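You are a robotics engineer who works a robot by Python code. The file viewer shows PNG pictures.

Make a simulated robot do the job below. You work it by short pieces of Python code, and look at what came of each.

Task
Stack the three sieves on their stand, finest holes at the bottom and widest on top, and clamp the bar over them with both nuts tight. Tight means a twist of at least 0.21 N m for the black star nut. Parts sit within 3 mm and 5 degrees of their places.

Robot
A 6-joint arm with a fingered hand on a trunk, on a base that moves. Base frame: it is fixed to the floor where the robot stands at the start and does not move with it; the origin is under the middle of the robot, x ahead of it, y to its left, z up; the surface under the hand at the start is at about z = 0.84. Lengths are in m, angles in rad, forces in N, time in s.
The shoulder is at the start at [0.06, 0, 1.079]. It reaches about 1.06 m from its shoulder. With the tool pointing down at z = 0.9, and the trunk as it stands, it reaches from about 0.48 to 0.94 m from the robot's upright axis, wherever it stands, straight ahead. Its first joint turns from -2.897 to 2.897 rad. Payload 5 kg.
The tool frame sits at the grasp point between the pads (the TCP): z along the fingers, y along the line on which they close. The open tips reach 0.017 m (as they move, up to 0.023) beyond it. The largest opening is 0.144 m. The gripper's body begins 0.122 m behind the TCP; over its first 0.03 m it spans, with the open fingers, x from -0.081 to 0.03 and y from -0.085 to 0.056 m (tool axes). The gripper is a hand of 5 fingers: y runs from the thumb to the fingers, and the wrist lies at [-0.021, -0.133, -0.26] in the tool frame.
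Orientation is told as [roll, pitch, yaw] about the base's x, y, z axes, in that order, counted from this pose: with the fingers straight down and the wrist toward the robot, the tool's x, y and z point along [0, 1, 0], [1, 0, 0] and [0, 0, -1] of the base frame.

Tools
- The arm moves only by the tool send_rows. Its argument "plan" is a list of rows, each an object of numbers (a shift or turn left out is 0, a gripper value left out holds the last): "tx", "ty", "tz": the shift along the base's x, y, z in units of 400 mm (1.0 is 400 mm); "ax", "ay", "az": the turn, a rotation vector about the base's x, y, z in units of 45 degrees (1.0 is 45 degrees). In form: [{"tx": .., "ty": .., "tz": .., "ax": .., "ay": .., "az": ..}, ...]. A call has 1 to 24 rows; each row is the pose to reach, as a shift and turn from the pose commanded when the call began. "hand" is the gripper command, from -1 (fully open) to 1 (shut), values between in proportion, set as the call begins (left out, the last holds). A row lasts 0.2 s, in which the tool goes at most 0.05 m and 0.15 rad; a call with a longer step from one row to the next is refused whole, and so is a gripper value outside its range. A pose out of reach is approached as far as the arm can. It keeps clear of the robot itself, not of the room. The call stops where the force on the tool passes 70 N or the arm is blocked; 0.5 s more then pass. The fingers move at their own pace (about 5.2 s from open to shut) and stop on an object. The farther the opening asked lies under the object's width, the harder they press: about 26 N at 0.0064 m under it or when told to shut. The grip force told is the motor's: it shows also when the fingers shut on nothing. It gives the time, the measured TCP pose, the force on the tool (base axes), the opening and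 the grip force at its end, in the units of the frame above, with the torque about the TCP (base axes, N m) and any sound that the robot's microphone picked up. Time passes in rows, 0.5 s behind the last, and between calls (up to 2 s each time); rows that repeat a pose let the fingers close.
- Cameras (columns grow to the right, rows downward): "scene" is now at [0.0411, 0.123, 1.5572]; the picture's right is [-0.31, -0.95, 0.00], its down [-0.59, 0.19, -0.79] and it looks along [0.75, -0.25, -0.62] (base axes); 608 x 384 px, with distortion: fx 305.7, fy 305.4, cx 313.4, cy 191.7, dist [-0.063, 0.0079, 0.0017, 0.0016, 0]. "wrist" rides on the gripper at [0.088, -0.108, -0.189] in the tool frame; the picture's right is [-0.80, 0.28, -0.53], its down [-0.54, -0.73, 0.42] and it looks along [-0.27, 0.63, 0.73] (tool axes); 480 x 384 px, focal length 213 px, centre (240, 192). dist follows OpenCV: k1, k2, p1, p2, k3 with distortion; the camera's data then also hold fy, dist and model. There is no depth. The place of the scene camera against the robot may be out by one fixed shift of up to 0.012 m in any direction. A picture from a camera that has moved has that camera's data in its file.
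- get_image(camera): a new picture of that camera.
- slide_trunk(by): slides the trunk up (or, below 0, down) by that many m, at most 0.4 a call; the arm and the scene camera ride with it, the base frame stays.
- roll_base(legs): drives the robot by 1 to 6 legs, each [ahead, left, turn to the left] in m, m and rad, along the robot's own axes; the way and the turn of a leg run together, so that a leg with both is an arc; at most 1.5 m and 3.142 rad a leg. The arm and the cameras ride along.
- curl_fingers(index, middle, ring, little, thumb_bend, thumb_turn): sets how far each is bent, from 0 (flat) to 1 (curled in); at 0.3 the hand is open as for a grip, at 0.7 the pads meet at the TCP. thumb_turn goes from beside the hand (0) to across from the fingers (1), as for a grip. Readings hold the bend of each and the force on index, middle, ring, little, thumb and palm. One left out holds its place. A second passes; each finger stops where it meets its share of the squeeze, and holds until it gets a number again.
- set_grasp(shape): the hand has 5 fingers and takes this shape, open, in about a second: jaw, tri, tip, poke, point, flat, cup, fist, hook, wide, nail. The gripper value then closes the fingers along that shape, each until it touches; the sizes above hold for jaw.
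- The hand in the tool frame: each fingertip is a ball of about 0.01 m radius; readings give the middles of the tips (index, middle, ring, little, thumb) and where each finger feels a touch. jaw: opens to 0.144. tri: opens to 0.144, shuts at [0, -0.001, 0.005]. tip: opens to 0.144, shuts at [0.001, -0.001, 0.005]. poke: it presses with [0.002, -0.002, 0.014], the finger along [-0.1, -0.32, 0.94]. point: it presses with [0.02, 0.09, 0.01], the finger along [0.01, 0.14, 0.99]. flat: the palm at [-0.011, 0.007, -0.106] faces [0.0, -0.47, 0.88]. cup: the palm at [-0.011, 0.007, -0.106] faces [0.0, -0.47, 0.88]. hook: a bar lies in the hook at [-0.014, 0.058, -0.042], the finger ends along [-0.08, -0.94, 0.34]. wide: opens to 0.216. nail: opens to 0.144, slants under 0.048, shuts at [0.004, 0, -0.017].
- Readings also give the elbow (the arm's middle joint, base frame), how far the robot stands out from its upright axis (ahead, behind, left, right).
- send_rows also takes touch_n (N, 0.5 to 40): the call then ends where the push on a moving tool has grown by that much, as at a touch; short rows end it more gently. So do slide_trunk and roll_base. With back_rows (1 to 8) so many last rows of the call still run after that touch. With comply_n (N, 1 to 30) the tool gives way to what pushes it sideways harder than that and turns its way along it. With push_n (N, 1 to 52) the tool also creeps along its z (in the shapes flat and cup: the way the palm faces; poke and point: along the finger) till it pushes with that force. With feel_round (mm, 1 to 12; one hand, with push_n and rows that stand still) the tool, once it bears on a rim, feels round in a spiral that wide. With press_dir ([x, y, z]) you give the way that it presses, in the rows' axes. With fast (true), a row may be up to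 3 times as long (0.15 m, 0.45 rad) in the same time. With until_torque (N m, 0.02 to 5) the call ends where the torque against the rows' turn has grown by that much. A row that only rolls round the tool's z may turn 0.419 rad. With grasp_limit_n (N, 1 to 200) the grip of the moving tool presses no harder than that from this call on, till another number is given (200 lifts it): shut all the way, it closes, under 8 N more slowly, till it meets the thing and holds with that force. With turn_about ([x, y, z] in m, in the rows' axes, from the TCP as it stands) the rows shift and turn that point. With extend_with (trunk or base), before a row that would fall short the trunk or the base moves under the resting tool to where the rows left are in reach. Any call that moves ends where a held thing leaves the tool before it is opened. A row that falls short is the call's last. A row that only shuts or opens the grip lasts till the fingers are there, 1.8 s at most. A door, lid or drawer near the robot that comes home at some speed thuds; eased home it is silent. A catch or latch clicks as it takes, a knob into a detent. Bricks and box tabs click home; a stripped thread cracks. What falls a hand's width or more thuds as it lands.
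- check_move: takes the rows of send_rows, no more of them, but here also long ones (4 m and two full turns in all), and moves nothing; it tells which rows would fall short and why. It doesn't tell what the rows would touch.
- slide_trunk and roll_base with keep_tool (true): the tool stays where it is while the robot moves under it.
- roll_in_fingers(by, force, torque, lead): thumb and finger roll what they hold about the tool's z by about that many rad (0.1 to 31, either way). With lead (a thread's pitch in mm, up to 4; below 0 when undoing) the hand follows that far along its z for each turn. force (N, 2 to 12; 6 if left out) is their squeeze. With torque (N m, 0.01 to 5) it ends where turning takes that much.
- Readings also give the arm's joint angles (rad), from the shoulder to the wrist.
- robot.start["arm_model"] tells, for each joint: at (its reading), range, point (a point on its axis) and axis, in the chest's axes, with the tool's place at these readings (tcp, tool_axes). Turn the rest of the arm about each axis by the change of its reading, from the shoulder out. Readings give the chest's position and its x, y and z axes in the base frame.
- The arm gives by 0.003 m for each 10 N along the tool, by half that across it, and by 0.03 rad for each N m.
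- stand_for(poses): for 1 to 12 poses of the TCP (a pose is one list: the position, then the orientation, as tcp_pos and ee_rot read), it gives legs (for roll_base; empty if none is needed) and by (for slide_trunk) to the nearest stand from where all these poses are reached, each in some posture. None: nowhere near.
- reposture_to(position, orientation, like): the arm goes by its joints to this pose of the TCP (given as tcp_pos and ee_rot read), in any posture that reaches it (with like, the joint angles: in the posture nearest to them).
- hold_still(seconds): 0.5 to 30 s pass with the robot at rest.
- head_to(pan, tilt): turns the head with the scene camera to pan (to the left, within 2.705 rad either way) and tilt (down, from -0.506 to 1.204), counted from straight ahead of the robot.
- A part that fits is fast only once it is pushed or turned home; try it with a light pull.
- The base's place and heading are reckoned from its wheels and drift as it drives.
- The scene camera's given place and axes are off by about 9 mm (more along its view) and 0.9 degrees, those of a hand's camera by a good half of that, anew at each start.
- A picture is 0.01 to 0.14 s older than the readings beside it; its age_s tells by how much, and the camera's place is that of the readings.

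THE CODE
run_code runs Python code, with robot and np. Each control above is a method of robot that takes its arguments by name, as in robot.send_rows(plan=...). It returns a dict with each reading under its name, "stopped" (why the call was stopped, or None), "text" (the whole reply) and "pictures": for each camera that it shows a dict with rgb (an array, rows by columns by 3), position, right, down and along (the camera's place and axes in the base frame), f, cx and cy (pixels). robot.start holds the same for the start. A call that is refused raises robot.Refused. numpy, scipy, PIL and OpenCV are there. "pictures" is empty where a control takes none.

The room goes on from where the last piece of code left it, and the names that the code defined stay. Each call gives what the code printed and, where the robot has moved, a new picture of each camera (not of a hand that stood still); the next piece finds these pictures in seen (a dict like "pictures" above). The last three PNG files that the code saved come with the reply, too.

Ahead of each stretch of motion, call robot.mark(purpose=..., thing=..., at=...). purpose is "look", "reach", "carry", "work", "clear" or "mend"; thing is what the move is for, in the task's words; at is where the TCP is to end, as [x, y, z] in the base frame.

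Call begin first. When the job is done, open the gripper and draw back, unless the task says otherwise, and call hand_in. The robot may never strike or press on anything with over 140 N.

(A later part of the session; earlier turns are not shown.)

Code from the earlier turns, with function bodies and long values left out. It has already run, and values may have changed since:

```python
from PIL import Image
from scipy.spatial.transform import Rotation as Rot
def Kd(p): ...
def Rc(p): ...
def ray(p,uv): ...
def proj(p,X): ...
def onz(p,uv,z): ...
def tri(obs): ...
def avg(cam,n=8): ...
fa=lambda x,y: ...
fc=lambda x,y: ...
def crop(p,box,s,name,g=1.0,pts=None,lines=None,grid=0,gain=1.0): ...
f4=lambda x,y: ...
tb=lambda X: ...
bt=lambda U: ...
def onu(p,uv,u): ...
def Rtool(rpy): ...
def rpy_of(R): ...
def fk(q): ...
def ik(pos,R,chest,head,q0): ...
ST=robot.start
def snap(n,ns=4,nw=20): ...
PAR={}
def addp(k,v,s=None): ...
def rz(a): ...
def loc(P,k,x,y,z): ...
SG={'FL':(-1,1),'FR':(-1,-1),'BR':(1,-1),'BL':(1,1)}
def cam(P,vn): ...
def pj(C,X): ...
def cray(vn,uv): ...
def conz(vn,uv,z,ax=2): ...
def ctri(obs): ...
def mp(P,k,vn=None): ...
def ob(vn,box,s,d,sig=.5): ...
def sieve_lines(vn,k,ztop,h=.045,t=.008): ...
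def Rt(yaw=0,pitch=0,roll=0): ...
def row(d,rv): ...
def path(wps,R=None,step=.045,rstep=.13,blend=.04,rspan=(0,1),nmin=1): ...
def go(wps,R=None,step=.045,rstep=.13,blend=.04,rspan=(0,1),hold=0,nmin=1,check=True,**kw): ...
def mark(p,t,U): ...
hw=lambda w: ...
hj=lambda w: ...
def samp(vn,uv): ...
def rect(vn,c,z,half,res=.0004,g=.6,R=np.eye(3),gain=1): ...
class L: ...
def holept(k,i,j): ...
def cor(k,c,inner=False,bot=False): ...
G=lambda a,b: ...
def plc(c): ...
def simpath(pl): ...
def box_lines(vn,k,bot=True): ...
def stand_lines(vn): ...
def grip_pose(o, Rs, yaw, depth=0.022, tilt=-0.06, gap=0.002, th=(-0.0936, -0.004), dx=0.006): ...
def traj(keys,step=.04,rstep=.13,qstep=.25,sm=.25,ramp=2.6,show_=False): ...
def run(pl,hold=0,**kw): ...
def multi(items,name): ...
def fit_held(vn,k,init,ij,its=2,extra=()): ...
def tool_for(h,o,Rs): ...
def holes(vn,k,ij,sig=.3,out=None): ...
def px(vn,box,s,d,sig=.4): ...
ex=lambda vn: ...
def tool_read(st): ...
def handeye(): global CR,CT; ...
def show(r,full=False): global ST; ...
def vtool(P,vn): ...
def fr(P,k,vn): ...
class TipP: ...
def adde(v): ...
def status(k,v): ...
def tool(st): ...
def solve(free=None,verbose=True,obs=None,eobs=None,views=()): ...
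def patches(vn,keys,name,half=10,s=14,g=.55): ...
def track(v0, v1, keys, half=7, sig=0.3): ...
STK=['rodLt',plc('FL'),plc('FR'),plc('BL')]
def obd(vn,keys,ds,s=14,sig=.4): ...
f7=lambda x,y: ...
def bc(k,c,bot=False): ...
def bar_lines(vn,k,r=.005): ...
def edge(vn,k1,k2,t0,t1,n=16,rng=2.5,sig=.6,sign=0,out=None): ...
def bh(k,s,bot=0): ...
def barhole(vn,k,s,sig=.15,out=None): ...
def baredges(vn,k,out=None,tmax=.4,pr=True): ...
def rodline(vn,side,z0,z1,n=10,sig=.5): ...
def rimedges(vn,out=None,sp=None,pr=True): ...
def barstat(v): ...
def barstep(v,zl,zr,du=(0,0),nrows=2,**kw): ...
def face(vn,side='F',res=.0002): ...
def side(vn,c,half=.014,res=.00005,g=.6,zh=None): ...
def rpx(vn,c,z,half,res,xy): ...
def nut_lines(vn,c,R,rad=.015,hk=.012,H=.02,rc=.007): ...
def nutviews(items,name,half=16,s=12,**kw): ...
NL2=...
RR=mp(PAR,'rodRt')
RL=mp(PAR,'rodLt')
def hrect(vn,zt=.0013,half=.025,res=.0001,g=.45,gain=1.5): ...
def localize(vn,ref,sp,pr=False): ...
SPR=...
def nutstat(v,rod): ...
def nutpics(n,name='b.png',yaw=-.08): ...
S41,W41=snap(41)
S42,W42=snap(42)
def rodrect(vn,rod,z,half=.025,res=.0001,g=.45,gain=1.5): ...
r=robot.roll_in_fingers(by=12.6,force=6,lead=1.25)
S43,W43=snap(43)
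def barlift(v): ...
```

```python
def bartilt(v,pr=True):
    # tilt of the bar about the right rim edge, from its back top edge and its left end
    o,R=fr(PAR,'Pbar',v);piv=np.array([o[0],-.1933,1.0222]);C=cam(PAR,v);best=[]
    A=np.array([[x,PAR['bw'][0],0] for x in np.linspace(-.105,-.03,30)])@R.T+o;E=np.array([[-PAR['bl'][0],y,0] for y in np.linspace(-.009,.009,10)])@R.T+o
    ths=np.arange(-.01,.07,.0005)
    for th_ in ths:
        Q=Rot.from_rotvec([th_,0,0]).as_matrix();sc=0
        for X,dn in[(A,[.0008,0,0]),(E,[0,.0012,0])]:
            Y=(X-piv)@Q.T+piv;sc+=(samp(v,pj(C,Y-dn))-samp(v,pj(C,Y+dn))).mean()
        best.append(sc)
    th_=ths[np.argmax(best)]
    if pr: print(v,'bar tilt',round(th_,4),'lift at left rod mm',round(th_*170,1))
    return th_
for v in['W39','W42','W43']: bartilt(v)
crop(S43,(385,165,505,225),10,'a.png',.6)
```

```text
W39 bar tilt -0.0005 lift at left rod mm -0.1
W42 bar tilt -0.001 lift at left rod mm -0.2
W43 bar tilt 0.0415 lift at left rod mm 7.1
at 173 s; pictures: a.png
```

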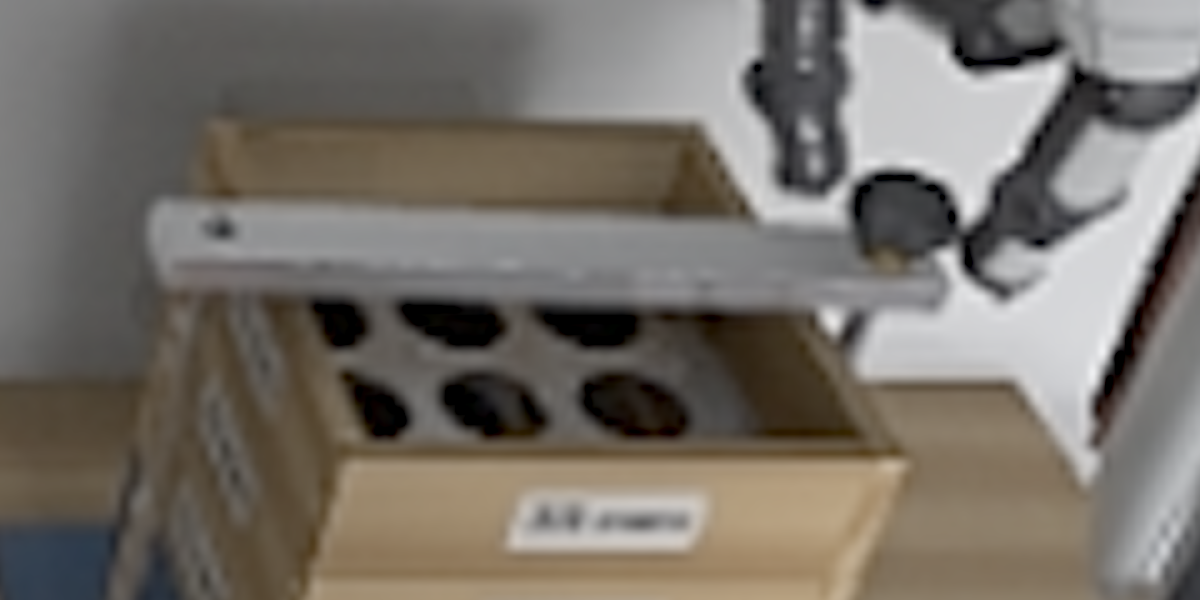

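```python
mark('mend','first star nut, run down too far',RR+[0,0,.009])
r=robot.roll_in_fingers(by=-2.9,force=6,lead=-1.25);show(r)
S44,W44=snap(44);localize('W44','W39',SPR);d=nutstat('W44',RR);bartilt('W44')
Image.fromarray(np.hstack([rodrect(v,RR,1.059) for v in['W42','W43','W44']])).save('a.png')
crop(S44,(385,165,505,225),10,'b.png',.6)
```

```text
t 200.9 stop None tcp [ 0.8217 -0.2118  1.056 ] rpy [-0.0045 -0.0044  0.0526] (read [ 0.8214 -0.2114  1.0566] ) F [-0.5 -0.7  0.7] M [-0.02 -0.04  0.  ] w 0.0318 ff 0.0 [0.0, 0.1, 0.0, 0.0, 0.3, 0.0]
   > mean force: [-0.02, -0.14, 0.45]
   > fingers rolled: -2.897
   > strokes: 3
loc 12 [ 0.0001 -0.0015 -0.0001  0.0019  0.0006 -0.0007]
tool [ 0.8217 -0.213   1.0557] [-0.0026 -0.0038  0.0519] nut bottom - rod top (mm) [ 4.61  0.34 -8.28]
W44 bar tilt -0.0015 lift at left rod mm -0.3
at 201 s; pictures: scene, wrist, a.png, b.png
```

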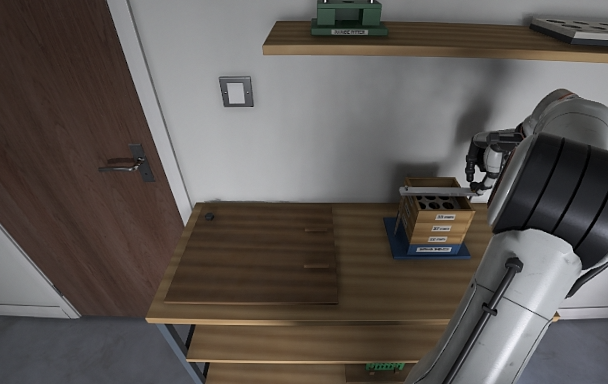

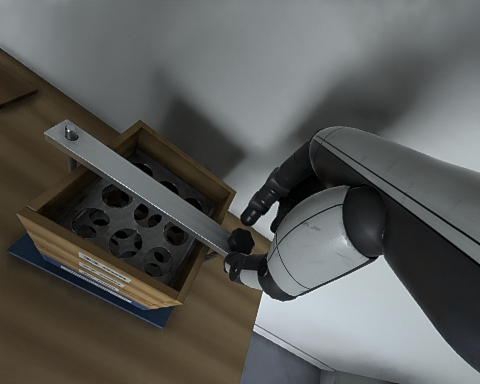

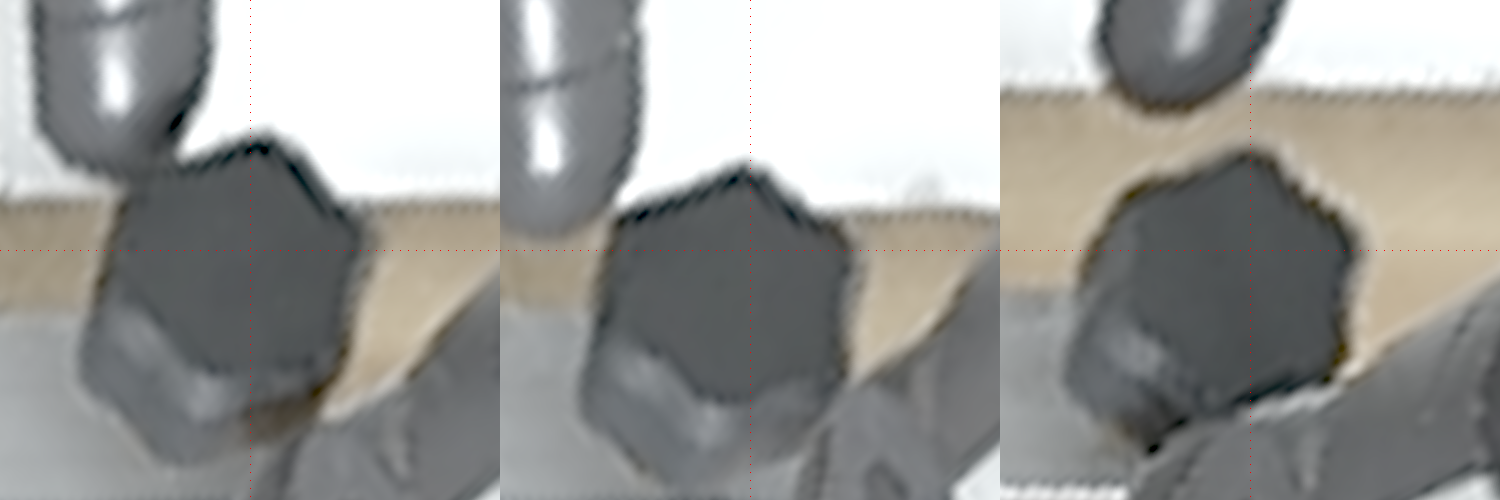

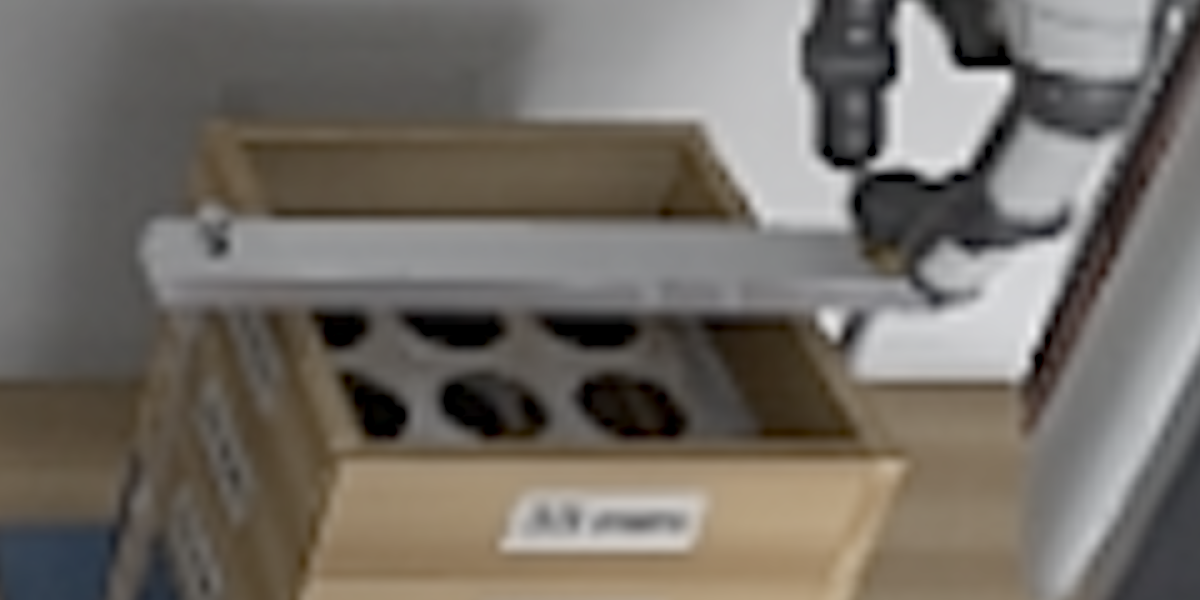

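```python
p0,_=tool(ST)
mark('clear','first star nut',p0+[-.004,0,.022])
r=go([p0+[-.004,0,.003],p0+[-.005,.004,.022]],None,step=.012,blend=.003,check=False,hand=hj(.05))
NL=NL2.copy()
mark('reach','second star nut',[NL[0],NL[1],.868])
pl=traj([([.785,-.05,1.08],Rt(0.05)),([.80,.12,1.07],None),([.875,.52,.98],None),([NL[0],NL[1]-.001,.905],Rt(.05))],step=.045,qstep=.3,show_=True)
r=run(pl,hand=hj(.046));print(r['fingertips'])
S45,W45=snap(45)
Image.fromarray(rodrect('W45',NL,.869)).save('a.png')
crop(S45,(370,140,510,270),8,'c.png',.6)
```

```text
t 202.0 stop None tcp [ 0.8168 -0.2074  1.077 ] rpy [-0.0047 -0.0069  0.0507] (read [ 0.8154 -0.2058  1.0781] ) F [-0.9  0.1 -0.1] M [-0.05 -0.01 -0.03] w 0.0485 ff 0.0 [0.0, 0.0, 0.0, 0.0, 0.0, 0.0]
   > joints allow a turn about the tool's z of: [2.443, -0.873]
rows 21 ikerr 0.0 shelf 0.089 qmin [-0.33  0.04  0.    1.15 -0.77  0.63 -1.23] qmax [0.99 0.83 0.   1.87 0.25 1.05 0.74]
[ 0.814 -0.191  1.077] [-0.   -0.01  0.05]
[ 0.807 -0.159  1.078] [-0.   -0.    0.05]
[ 0.799 -0.117  1.079] [-0.   -0.    0.05]
[ 0.792 -0.074  1.079] [-0.   -0.    0.05]
[ 0.789 -0.031  1.078] [-0.   -0.    0.05]
[0.791 0.012 1.076] [-0.   -0.    0.05]
[0.794 0.054 1.073] [-0.   -0.    0.05]
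[0.799 0.097 1.069] [-0.   -0.    0.05]
[0.805 0.139 1.063] [-0.   -0.    0.05]
[0.812 0.181 1.055] [ 0.   -0.    0.05]
[0.82  0.222 1.046] [ 0.   -0.    0.05]
[0.827 0.264 1.037] [ 0.   -0.    0.05]
[0.835 0.305 1.028] [ 0.   -0.    0.05]
[0.842 0.346 1.019] [ 0.   -0.    0.05]
[0.85  0.388 1.009] [ 0.   -0.    0.05]
[0.858 0.429 0.999] [ 0.   -0.    0.05]
[0.866 0.469 0.987] [ 0.   -0.    0.05]
[0.874 0.508 0.971] [ 0.   -0.    0.05]
[0.882 0.541 0.945] [ 0.   -0.    0.05]
[0.887 0.56  0.919] [ 0.   -0.    0.05]
[0.89  0.569 0.905] [ 0.   -0.    0.05]
t 206.7 stop None tcp [0.8893 0.5715 0.9052] rpy [-0.0058  0.0001  0.05  ] (read [0.8879 0.5723 0.9059] ) F [ 0.5 -0.3 -0.1] M [ 0.02 -0.02 -0.05] w 0.0454 ff 0.1 [0.1, 0.0, 0.0, 0.0, 0.1, 0.0]
   > joints allow a turn about the tool's z of: [0.698, -1.396]
[[0.0001, 0.0334, 0.0058], [-0.0115, -0.0057, -0.0669], [-0.0356, -0.0101, -0.0788], [-0.0515, -0.0134, -0.0867], [0.0004, -0.0346, 0.0049]]
at 207 s; pictures: scene, wrist, a.png, c.png
```

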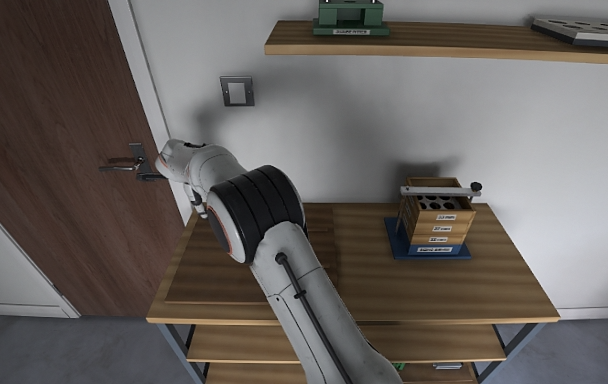

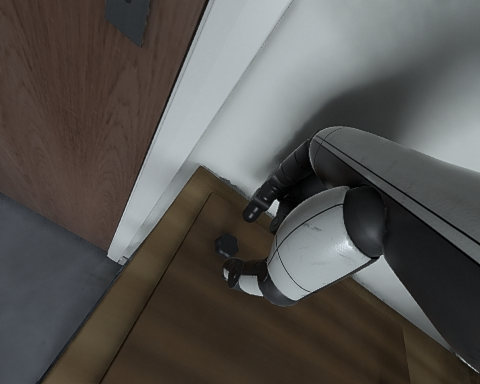

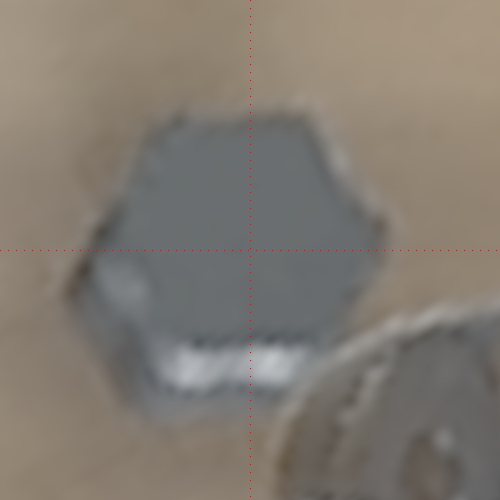

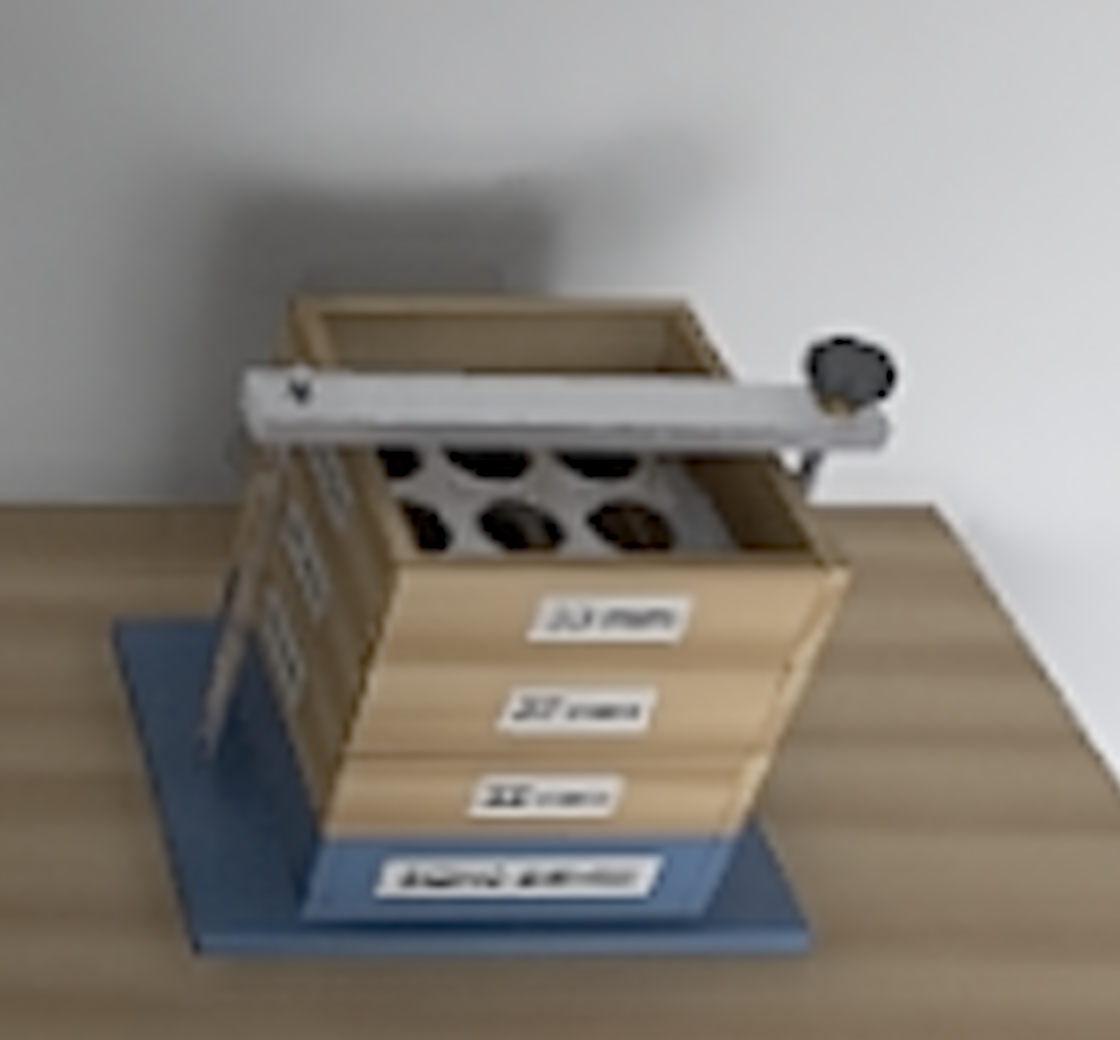

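```python
p0,_=tool(ST)
r=go([p0+[.0018,.0002,-.018],p0+[.0018,.0002,-.0368]],None,step=.016,blend=.01,check=False,hand=hj(.038))
S46,W46=snap(46)
Image.fromarray(hrect('W46',.869-tool(ST)[0][2])).save('a.png')
```

```text
t 208.7 stop None tcp [0.8903 0.5679 0.8692] rpy [-0.0025  0.0012  0.0481] (read [0.8907 0.5695 0.8697] ) F [-0.  -0.2 -0.1] M [0.02 0.02 0.  ] w 0.0404 ff 0.0 [0.0, 0.1, 0.0, 0.0, 0.1, 0.0]
   > joints allow a turn about the tool's z of: [0.698, -0.349]
at 209 s; pictures: scene, wrist, a.png
```

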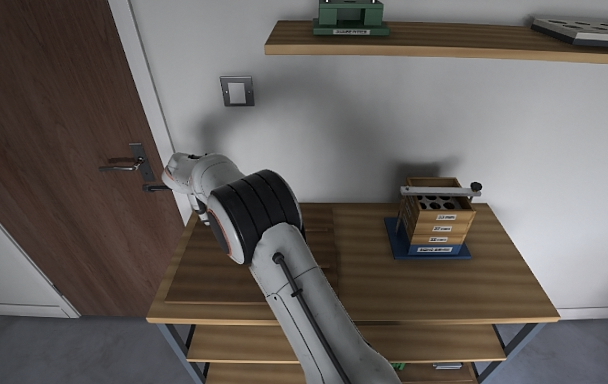

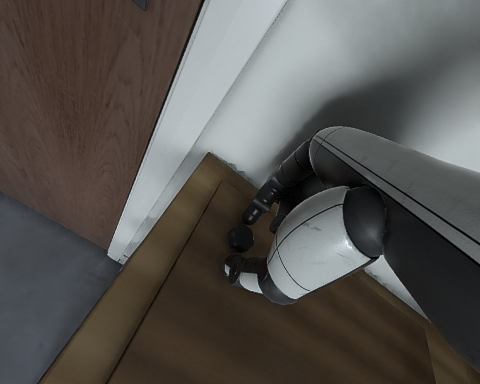

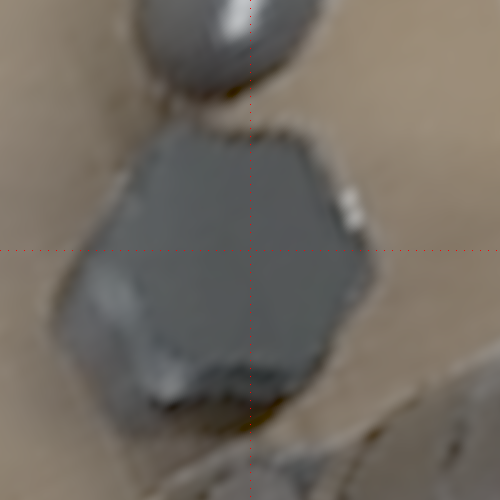

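```python
r=robot.send_rows(plan=[row([0,.001,-.0012],[0,0,0])]*6,hand=1,grasp_limit_n=9);show(r);print(r['fingertips'])
S47,W47=snap(47);zg=tool(ST)[0][2]
if r['finger forces'][0]>4 and r['finger forces'][4]>4:
    mark('carry','second star nut',RL+[0,0,.012])
    p0,_=tool(ST)
    r=go([p0+[0,0,.02],p0+[-.005,-.005,.04]],None,step=.016,blend=.01,check=False)
S48,W48=snap(48)
Image.fromarray(np.hstack([hrect('W47',.869-zg),hrect('W48',.869-zg),hrect('W38')])).save('b.png')
```

```text
t 210.3 stop None tcp [0.8903 0.5697 0.8678] rpy [-0.0043 -0.0007  0.0476] (read [0.8903 0.5714 0.8683] ) F [0.4 0.8 0.4] M [-0.01  0.05 -0.04] w 0.0284 ff 8.8 [7.7, 0.0, 0.1, 0.1, 7.6, 0.0]
   > mean force: [0.03, 0.03, 0.02]
   > touch: [[0.0008, 0.0151, 0.0046], -, -, -, [0.001, -0.0149, 0.0033]]
   > joints allow a turn about the tool's z of: [0.698, -0.349]
[[0.0017, 0.0221, 0.0048], [-0.0119, -0.0053, -0.0761], [-0.0349, -0.0111, -0.0861], [-0.0505, -0.0116, -0.0944], [0.0002, -0.0236, 0.0042]]
t 211.6 stop None tcp [0.886  0.563  0.9078] rpy [-0.0034 -0.0001  0.0487] (read [0.886  0.5643 0.9081] ) F [1.  0.1 0.1] M [-0.02  0.03 -0.02] w 0.0262 ff 9.3 [7.8, 0.0, 0.0, 0.1, 7.8, 0.0]
   > touch: [[0.0007, 0.015, 0.0048], -, -, -, [0.0013, -0.0152, 0.0037]]
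   > joints allow a turn about the tool's z of: [0.698, -1.571]
at 212 s; pictures: scene, wrist, b.png
```

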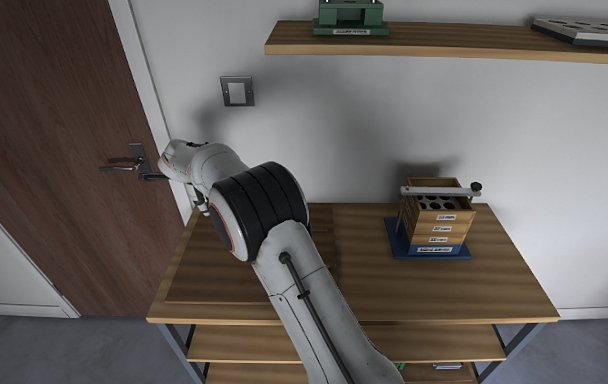

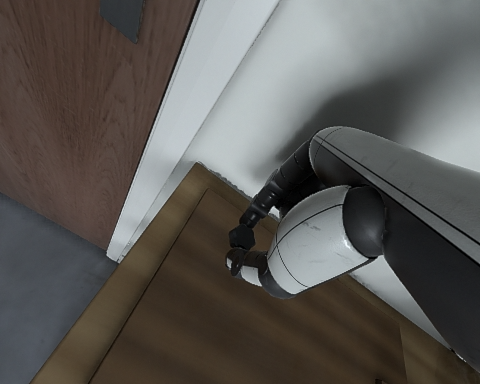

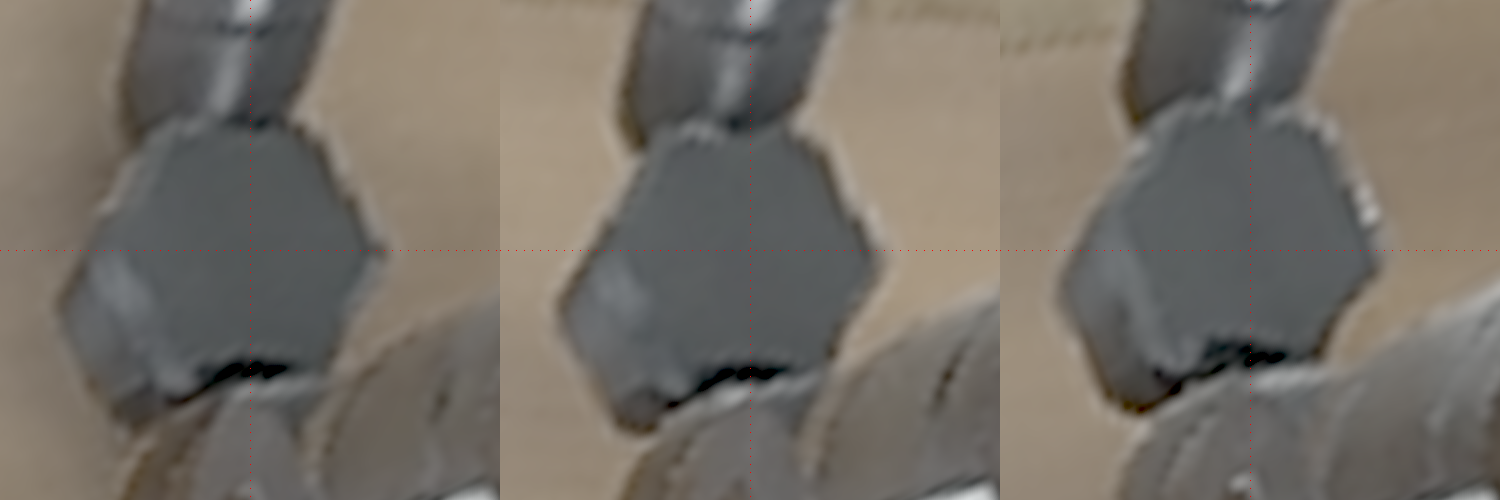

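```python
NOFF=np.array([.0006,-.0001,.0188]);Rn=Rt(.25);pn=RL+[0,.001,.006]-Rn@NOFF
pl=traj([([.86,.49,.99],Rt(.08)),([.80,.20,1.07],Rt(.18)),([.805,.04,1.076],Rt(.24)),(pn,Rn)],step=.04,qstep=.27)
r=run(pl);print(pn)
S49,W49=snap(49)
crop(W49,(100,120,380,384),4.5,'a.png',.55,pts=[pj(cam(PAR,'W49'),mp(PAR,k_,'W49'))[0] for k_ in STK+[cor('P32b',c,i) for c in SG for i in(0,1)]+[bc('Pbar',c,b) for c in['FL','FR'] for b in(0,1)]+[bh('Pbar',-1)]])
nutstat('W49',RL);nutpics(49,yaw=0)
Image.fromarray(np.hstack([hrect('W48'),hrect('W49')])).save('c.png')
```

```text
rows 18 ikerr 0.0 shelf 0.087 qmin [-0.32  0.05  0.    1.18 -0.78  0.63 -1.19] qmax [0.73 0.8  0.   1.86 0.29 0.94 0.75]
t 216.4 stop None tcp [ 0.8169 -0.0197  1.0704] rpy [-0.      0.0016  0.25  ] (read [ 0.8178 -0.0191  1.0714] ) F [-0.2 -0.5 -0.1] M [-0.01  0.04  0.02] w 0.0258 ff 9.2 [7.6, 0.0, 0.0, 0.0, 7.5, 0.1]
   > touch: [[0.0017, 0.0149, 0.0057], -, -, -, [0.0021, -0.0146, 0.0037]]
   > joints allow a turn about the tool's z of: [2.793, -1.396]
[ 0.8175 -0.0225  1.07  ]
tool [ 0.8169 -0.0197  1.0704] [-0.      0.0016  0.25  ] nut bottom - rod top (mm) [-0.61  3.84  6.31]
at 216 s; pictures: scene, wrist, a.png, b.png, c.png
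```

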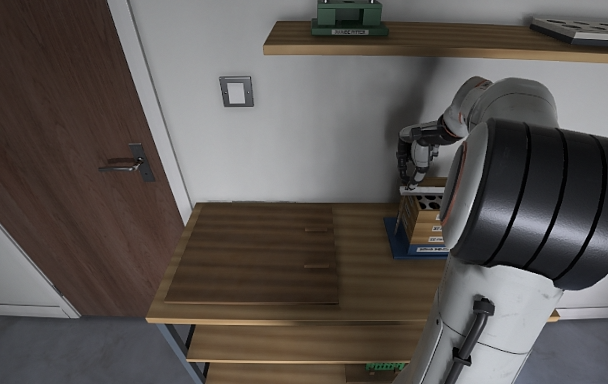

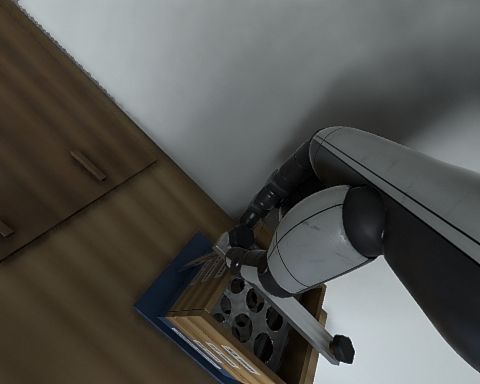

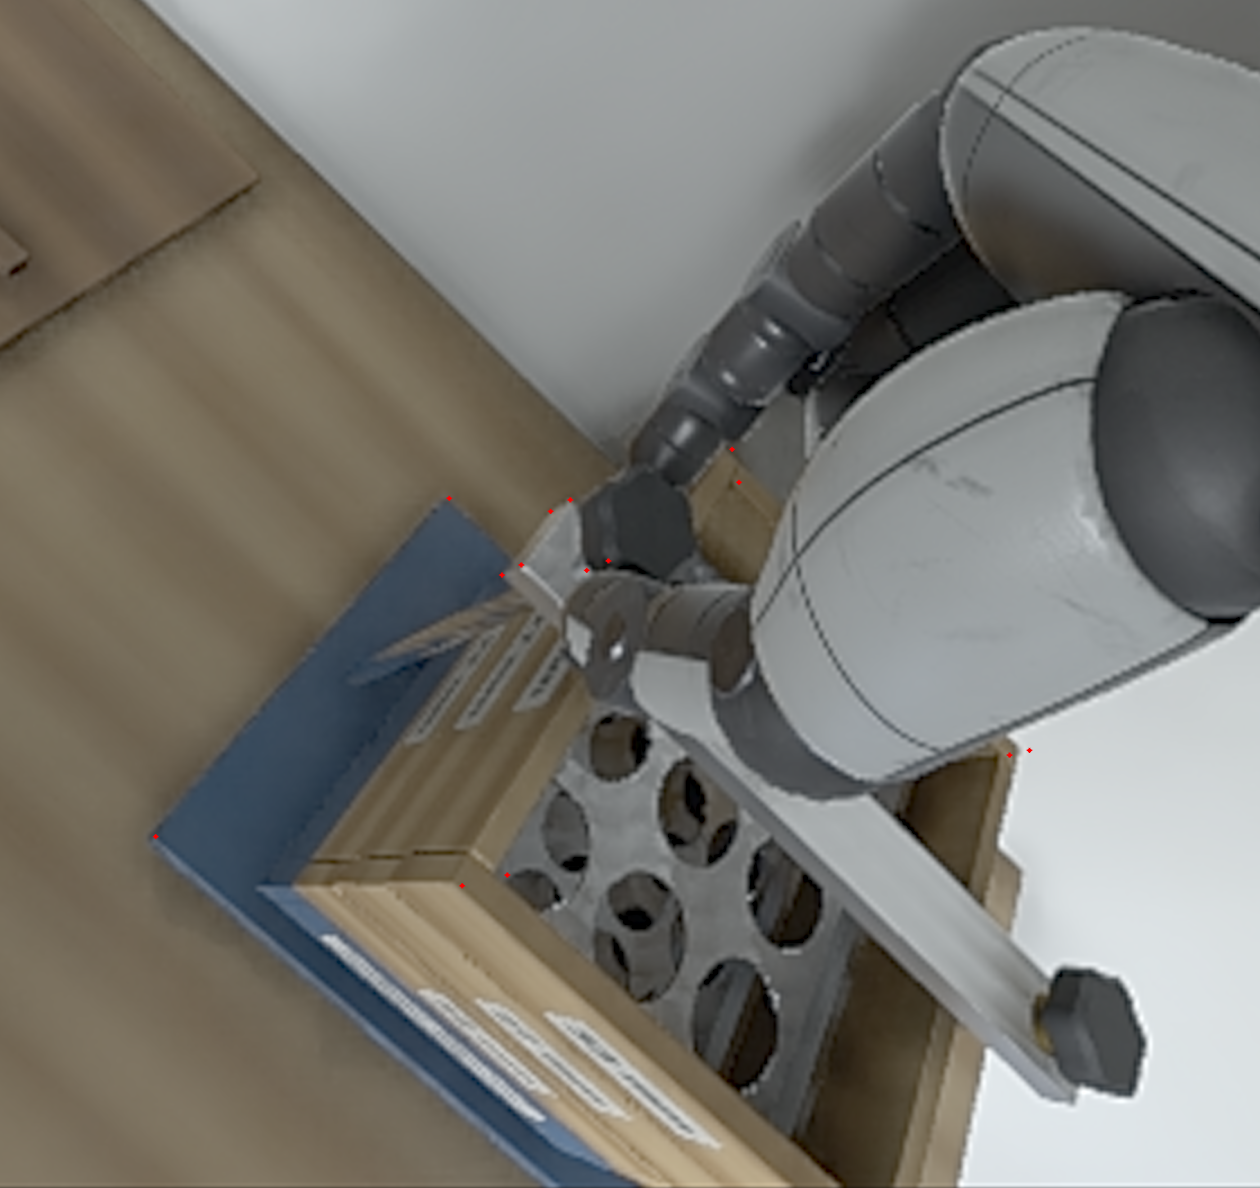

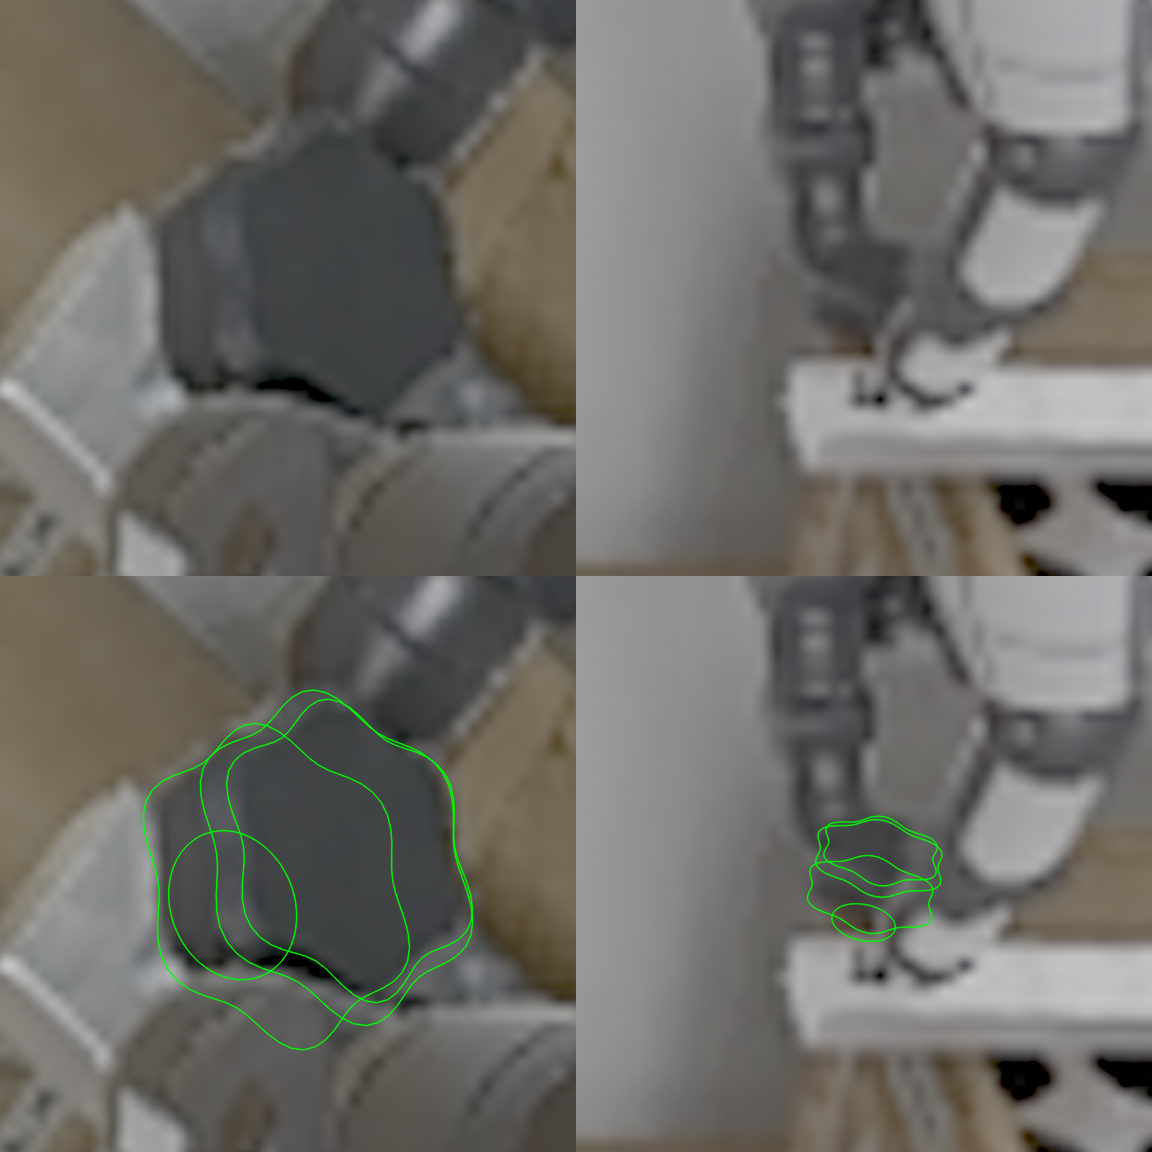

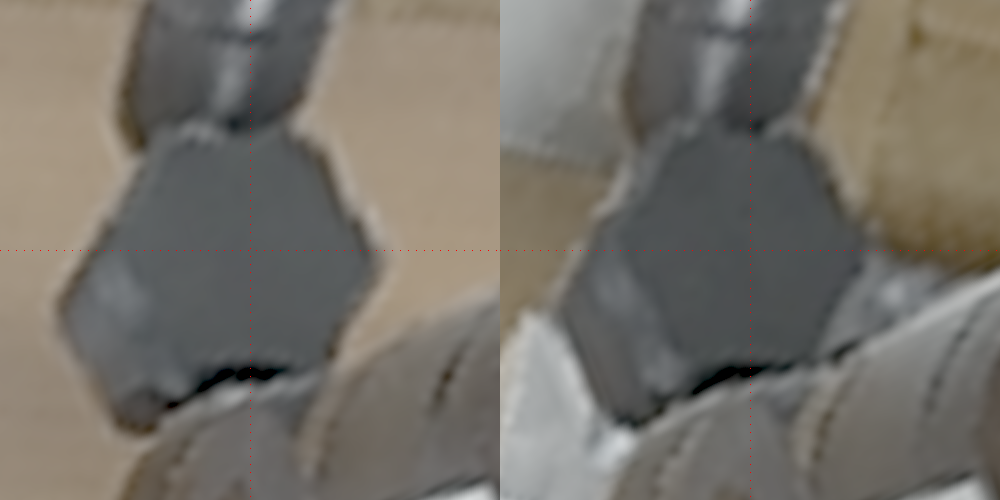

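```python
adde('W49');k='P32c';addp(k,PAR['P32b'],[.001,.001,.0003,.0005,.0005,.005])
ob('W49',(100,120),4.5,{plc('FL'):(150,838),plc('BL'):(446,496),bc('Pbar','FR'):(519,565),bc('Pbar','FL'):(570,499),bc('Pbar','FR',1):(500,573),'panFL':(293,885),cor(k,'FL'):(457,883),cor(k,'FL',1):(499,873),cor(k,'BL'):(727,449),cor(k,'BR'):(1020,748),cor(k,'BR',1):(1002,752)},.45)
print(edge('W49',plc('FL'),plc('BL'),.05,.95,rng=2))
solve([k,'eW49'],views=['W49']);d=nutstat('W49',RL)
SPL=[(cor(k,'FL'),cor(k,'FR'),.03,.45),(cor(k,'FL',1),cor(k,'BL',1),.03,.3),(cor(k,'FR'),cor(k,'BR'),.75,.97),(plc('FL'),plc('FR'),.05,.55),(plc('FL'),plc('BL'),.05,.95),(cor('pan','FL'),cor('pan','BL'),.05,.4),(cor('pan','FL'),cor('pan','FR'),.05,.5),(bc('Pbar','FR',1),bc('Pbar','BR',1),.45,.95),(bc('Pbar','FR'),bc('Pbar','FL'),.1,.9)]
r=robot.send_rows(plan=[row([-.7*d[0],-.8*d[1],z],[0,0,0]) for z in(-.002,-.004)]);show(r)
S50,W50=snap(50);localize('W50','W49',SPL);d=nutstat('W50',RL);nutpics(50,yaw=0)
```

```text
[-1.  -1.  -1.2 -1.3 -1.2 -1.4 -1.1 -0.7 -1.1 -0.9 -1.2 -1.3 -1.1 -1.1 -1.3 -1.1]
P32c [ 0.8194 -0.118   1.0221 -0.0004  0.0005  0.0015]
eW49 [-0.     -0.0003  0.0003 -0.0026 -0.0009 -0.0005]
  res W49 pan:plFL [ 0.4 -0.7]
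  res W49 Pbar:barFL [-0.7 -0.2]
  res W49 P32c:BR [ 0.7 -0. ]
tool [ 0.817  -0.0205  1.0709] [-0.0028  0.0015  0.2495] nut bottom - rod top (mm) [-0.47  2.9   6.82]
t 217.0 stop None tcp [ 0.8176 -0.0227  1.0654] rpy [0.0005 0.0011 0.2477] (read [ 0.8156 -0.0228  1.0665] ) F [ 0.3 -0.9  0.4] M [0.03 0.02 0.  ] w 0.0258 ff 8.9 [7.5, 0.0, 0.0, 0.1, 7.6, 0.0]
   > touch: [[0.0018, 0.0143, 0.0052], -, -, -, [0.0019, -0.0156, 0.0036]]
   > joints allow a turn about the tool's z of: [2.793, -1.396]
loc 17 [-0.0001  0.      0.0004 -0.0009  0.0007  0.0001]
tool [ 0.8174 -0.0228  1.0657] [-0.0002  0.002   0.2479] nut bottom - rod top (mm) [-0.14  0.67  1.68]
at 217 s; pictures: scene, wrist, b.png
```

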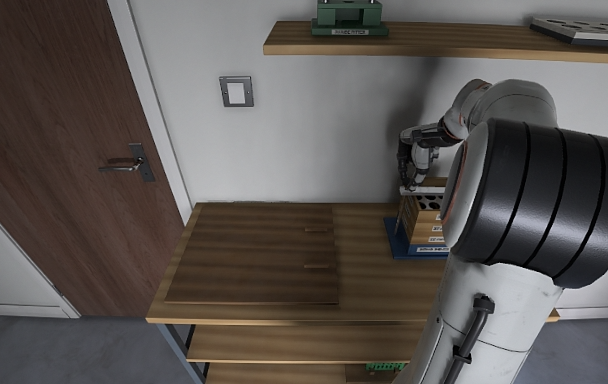

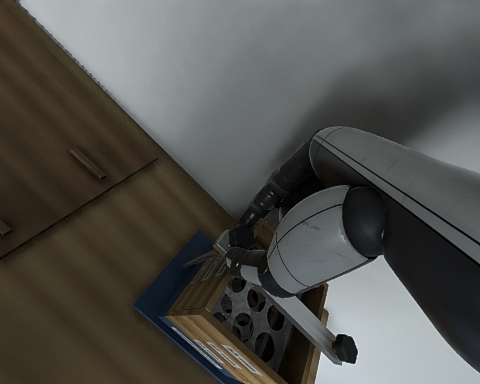

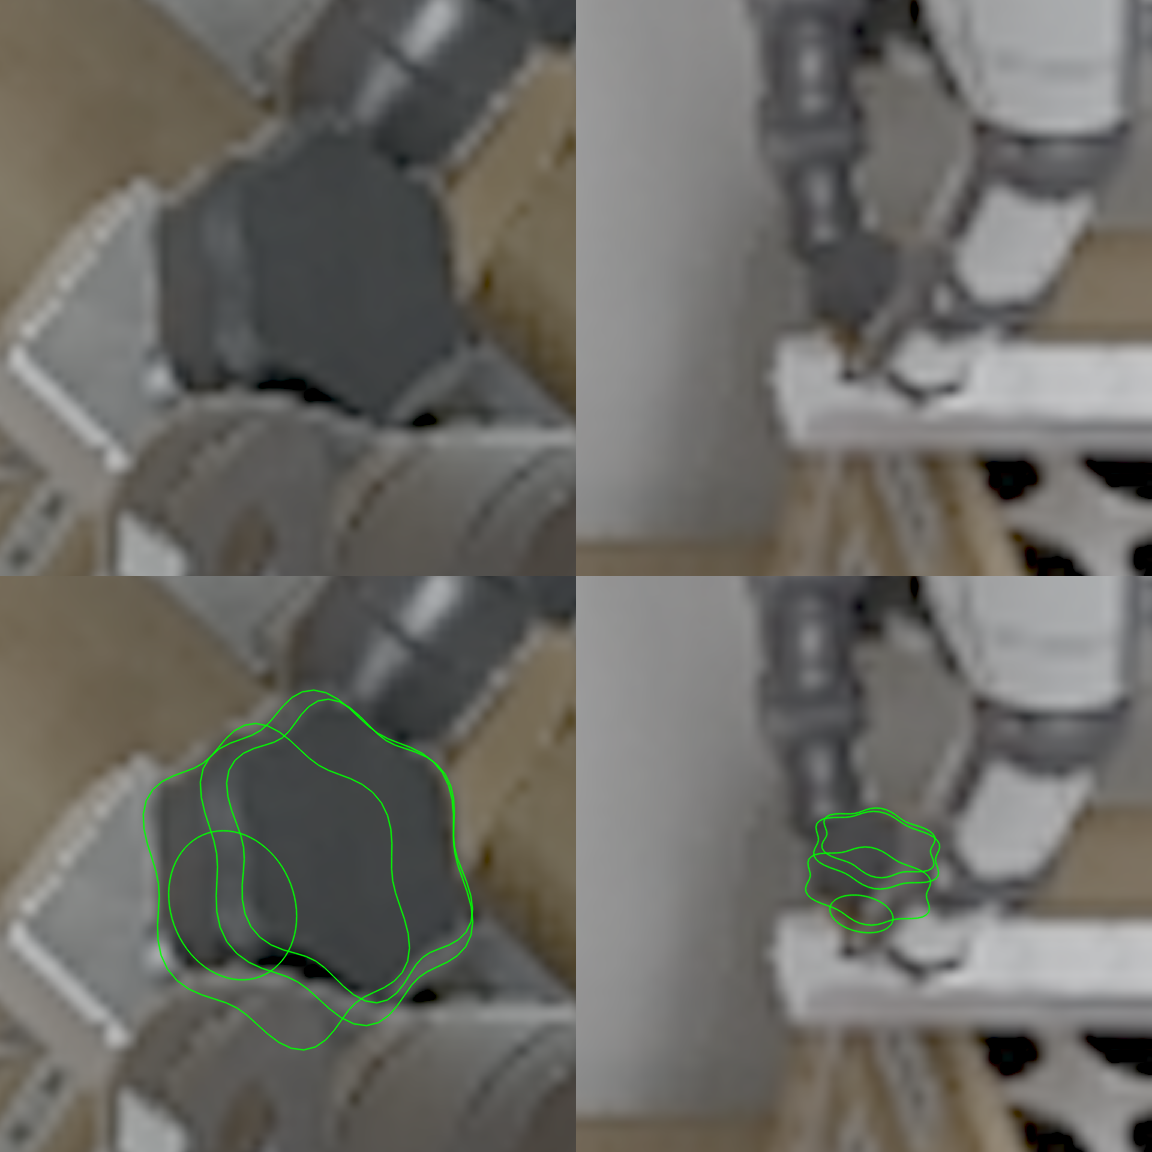

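```python
r=robot.send_rows(plan=[row([.0001,-.0005,-z],[0,0,0]) for z in np.arange(.001,.012,.0015)],touch_n=2.2);show(r)
S51,W51=snap(51);localize('W51','W49',SPL);d=nutstat('W51',RL);nutpics(51,yaw=0)
```

```text
t 219.2 stop stopped in row 8: the force on the tool changed by as much as was asked; the commanded pose now lies on the row's line, as far along as the tool got tcp [ 0.817  -0.0235  1.0561] rpy [-0.0003  0.0021  0.248 ] (read [ 0.8177 -0.0228  1.0572] ) F [-0.1  0.1  0.3] M [ 0.03 -0.01 -0.01] w 0.0259 ff 9.0 [8.0, 0.0, 0.0, 0.0, 7.8, 0.0]
   > touch: [[0.0014, 0.0151, 0.0063], -, -, -, [0.0018, -0.0157, 0.0034]]
   > joints allow a turn about the tool's z of: [2.793, -1.396]
   > stopped in row 8: the force on the tool changed by as much as was asked; the commanded pose now lies on the row's line, as far along as the tool got
loc 15 [ 0.0002 -0.001   0.0012  0.0001 -0.0007  0.0011]
tool [ 0.8174 -0.0243  1.0574] [-0.0004  0.0014  0.2491] nut bottom - rod top (mm) [-0.1  -0.83 -6.61]
at 219 s; pictures: scene, wrist, b.png
```

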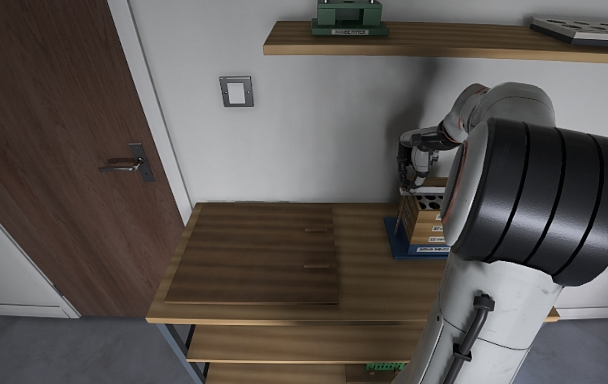

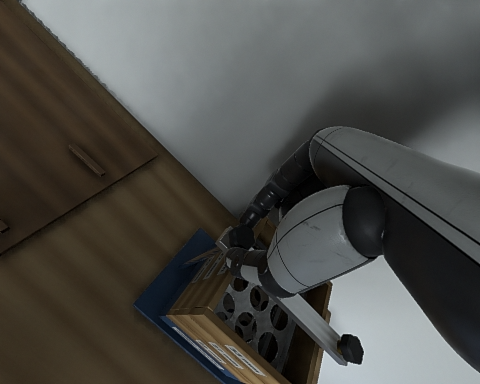

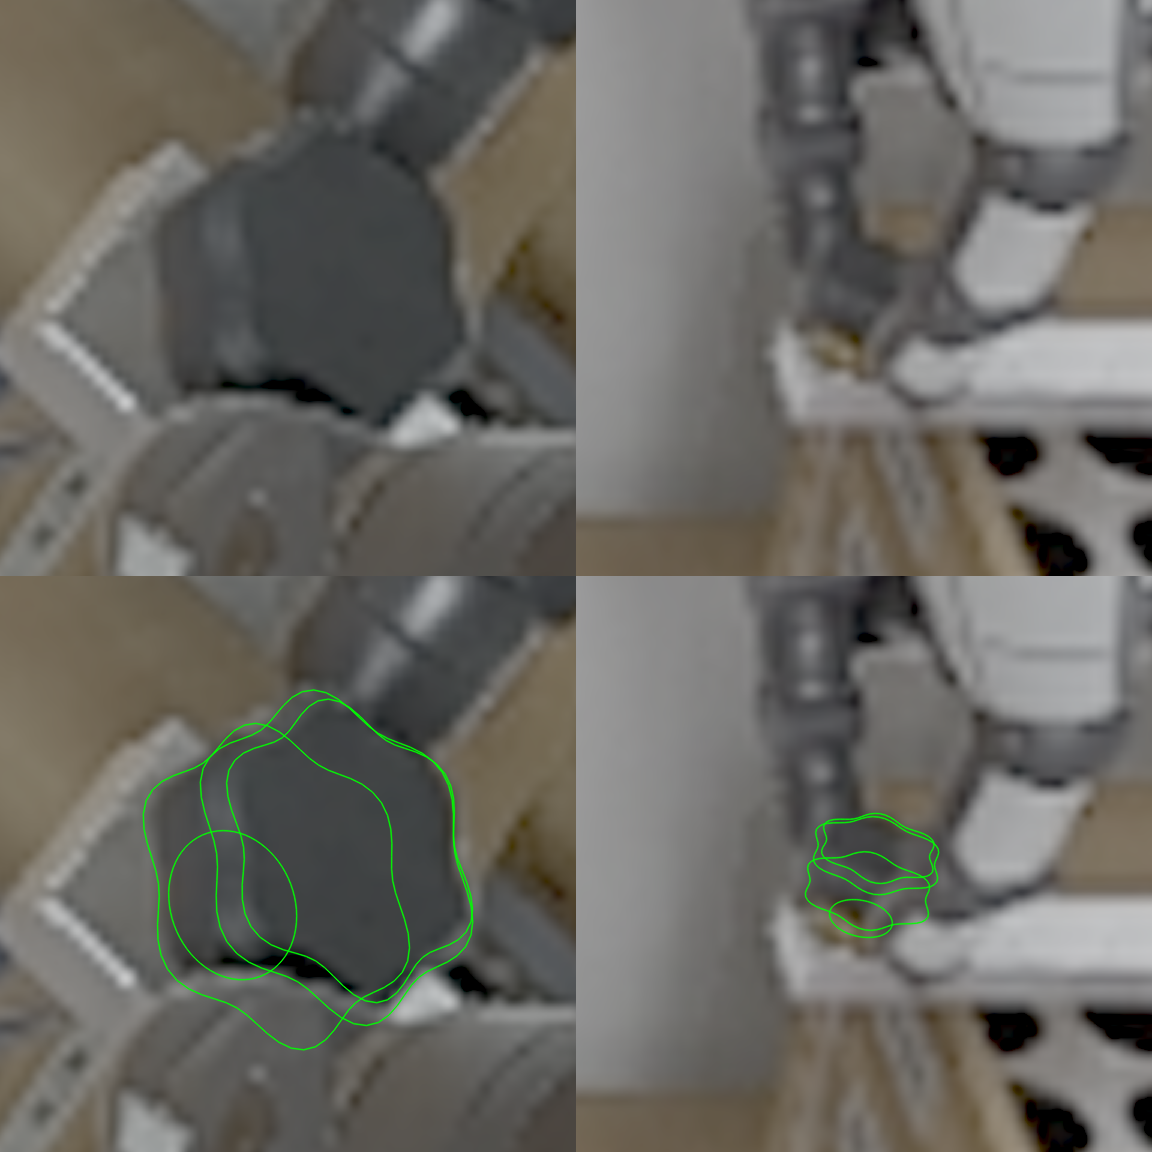

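```python
mark('work','second star nut',RL+[0,0,.009])
r=robot.roll_in_fingers(by=15.7,force=6,lead=1.25);show(r);print(r['fingertips'])
S52,W52=snap(52);localize('W52','W49',SPL);d=nutstat('W52',RL)
Image.fromarray(np.hstack([rodrect(v,RL,1.059) for v in['W51','W52']]+[side('W52',RR-[0,0,.006],.025,.0001,.5)])).save('a.png')
multi([(S51,(388,165,438,215),12,.6),(S52,(388,165,438,215),12,.6)],'b.png')
```

```text
t 264.9 stop None tcp [ 0.8171 -0.0227  1.0536] rpy [0.0002 0.003  0.2485] (read [ 0.8166 -0.0219  1.0543] ) F [-0.   0.1 -0.4] M [-0.01 -0.    0.02] w 0.0331 ff 0.0 [0.0, 0.1, 0.0, 0.1, 0.0, 0.1]
   > fingers rolled: 15.691
   > strokes: 23
[[0.0091, 0.0252, 0.005], [-0.0114, -0.0046, -0.0718], [-0.0364, -0.0094, -0.0839], [-0.052, -0.0104, -0.093], [-0.0088, -0.0266, 0.0038]]
loc 15 [ 0.0004 -0.0015  0.0014  0.0003 -0.0011  0.0001]
tool [ 0.8178 -0.0242  1.0551] [0.0002 0.0019 0.2486] nut bottom - rod top (mm) [ 0.24 -0.73 -8.92]
at 265 s; pictures: scene, wrist, a.png, b.png
```

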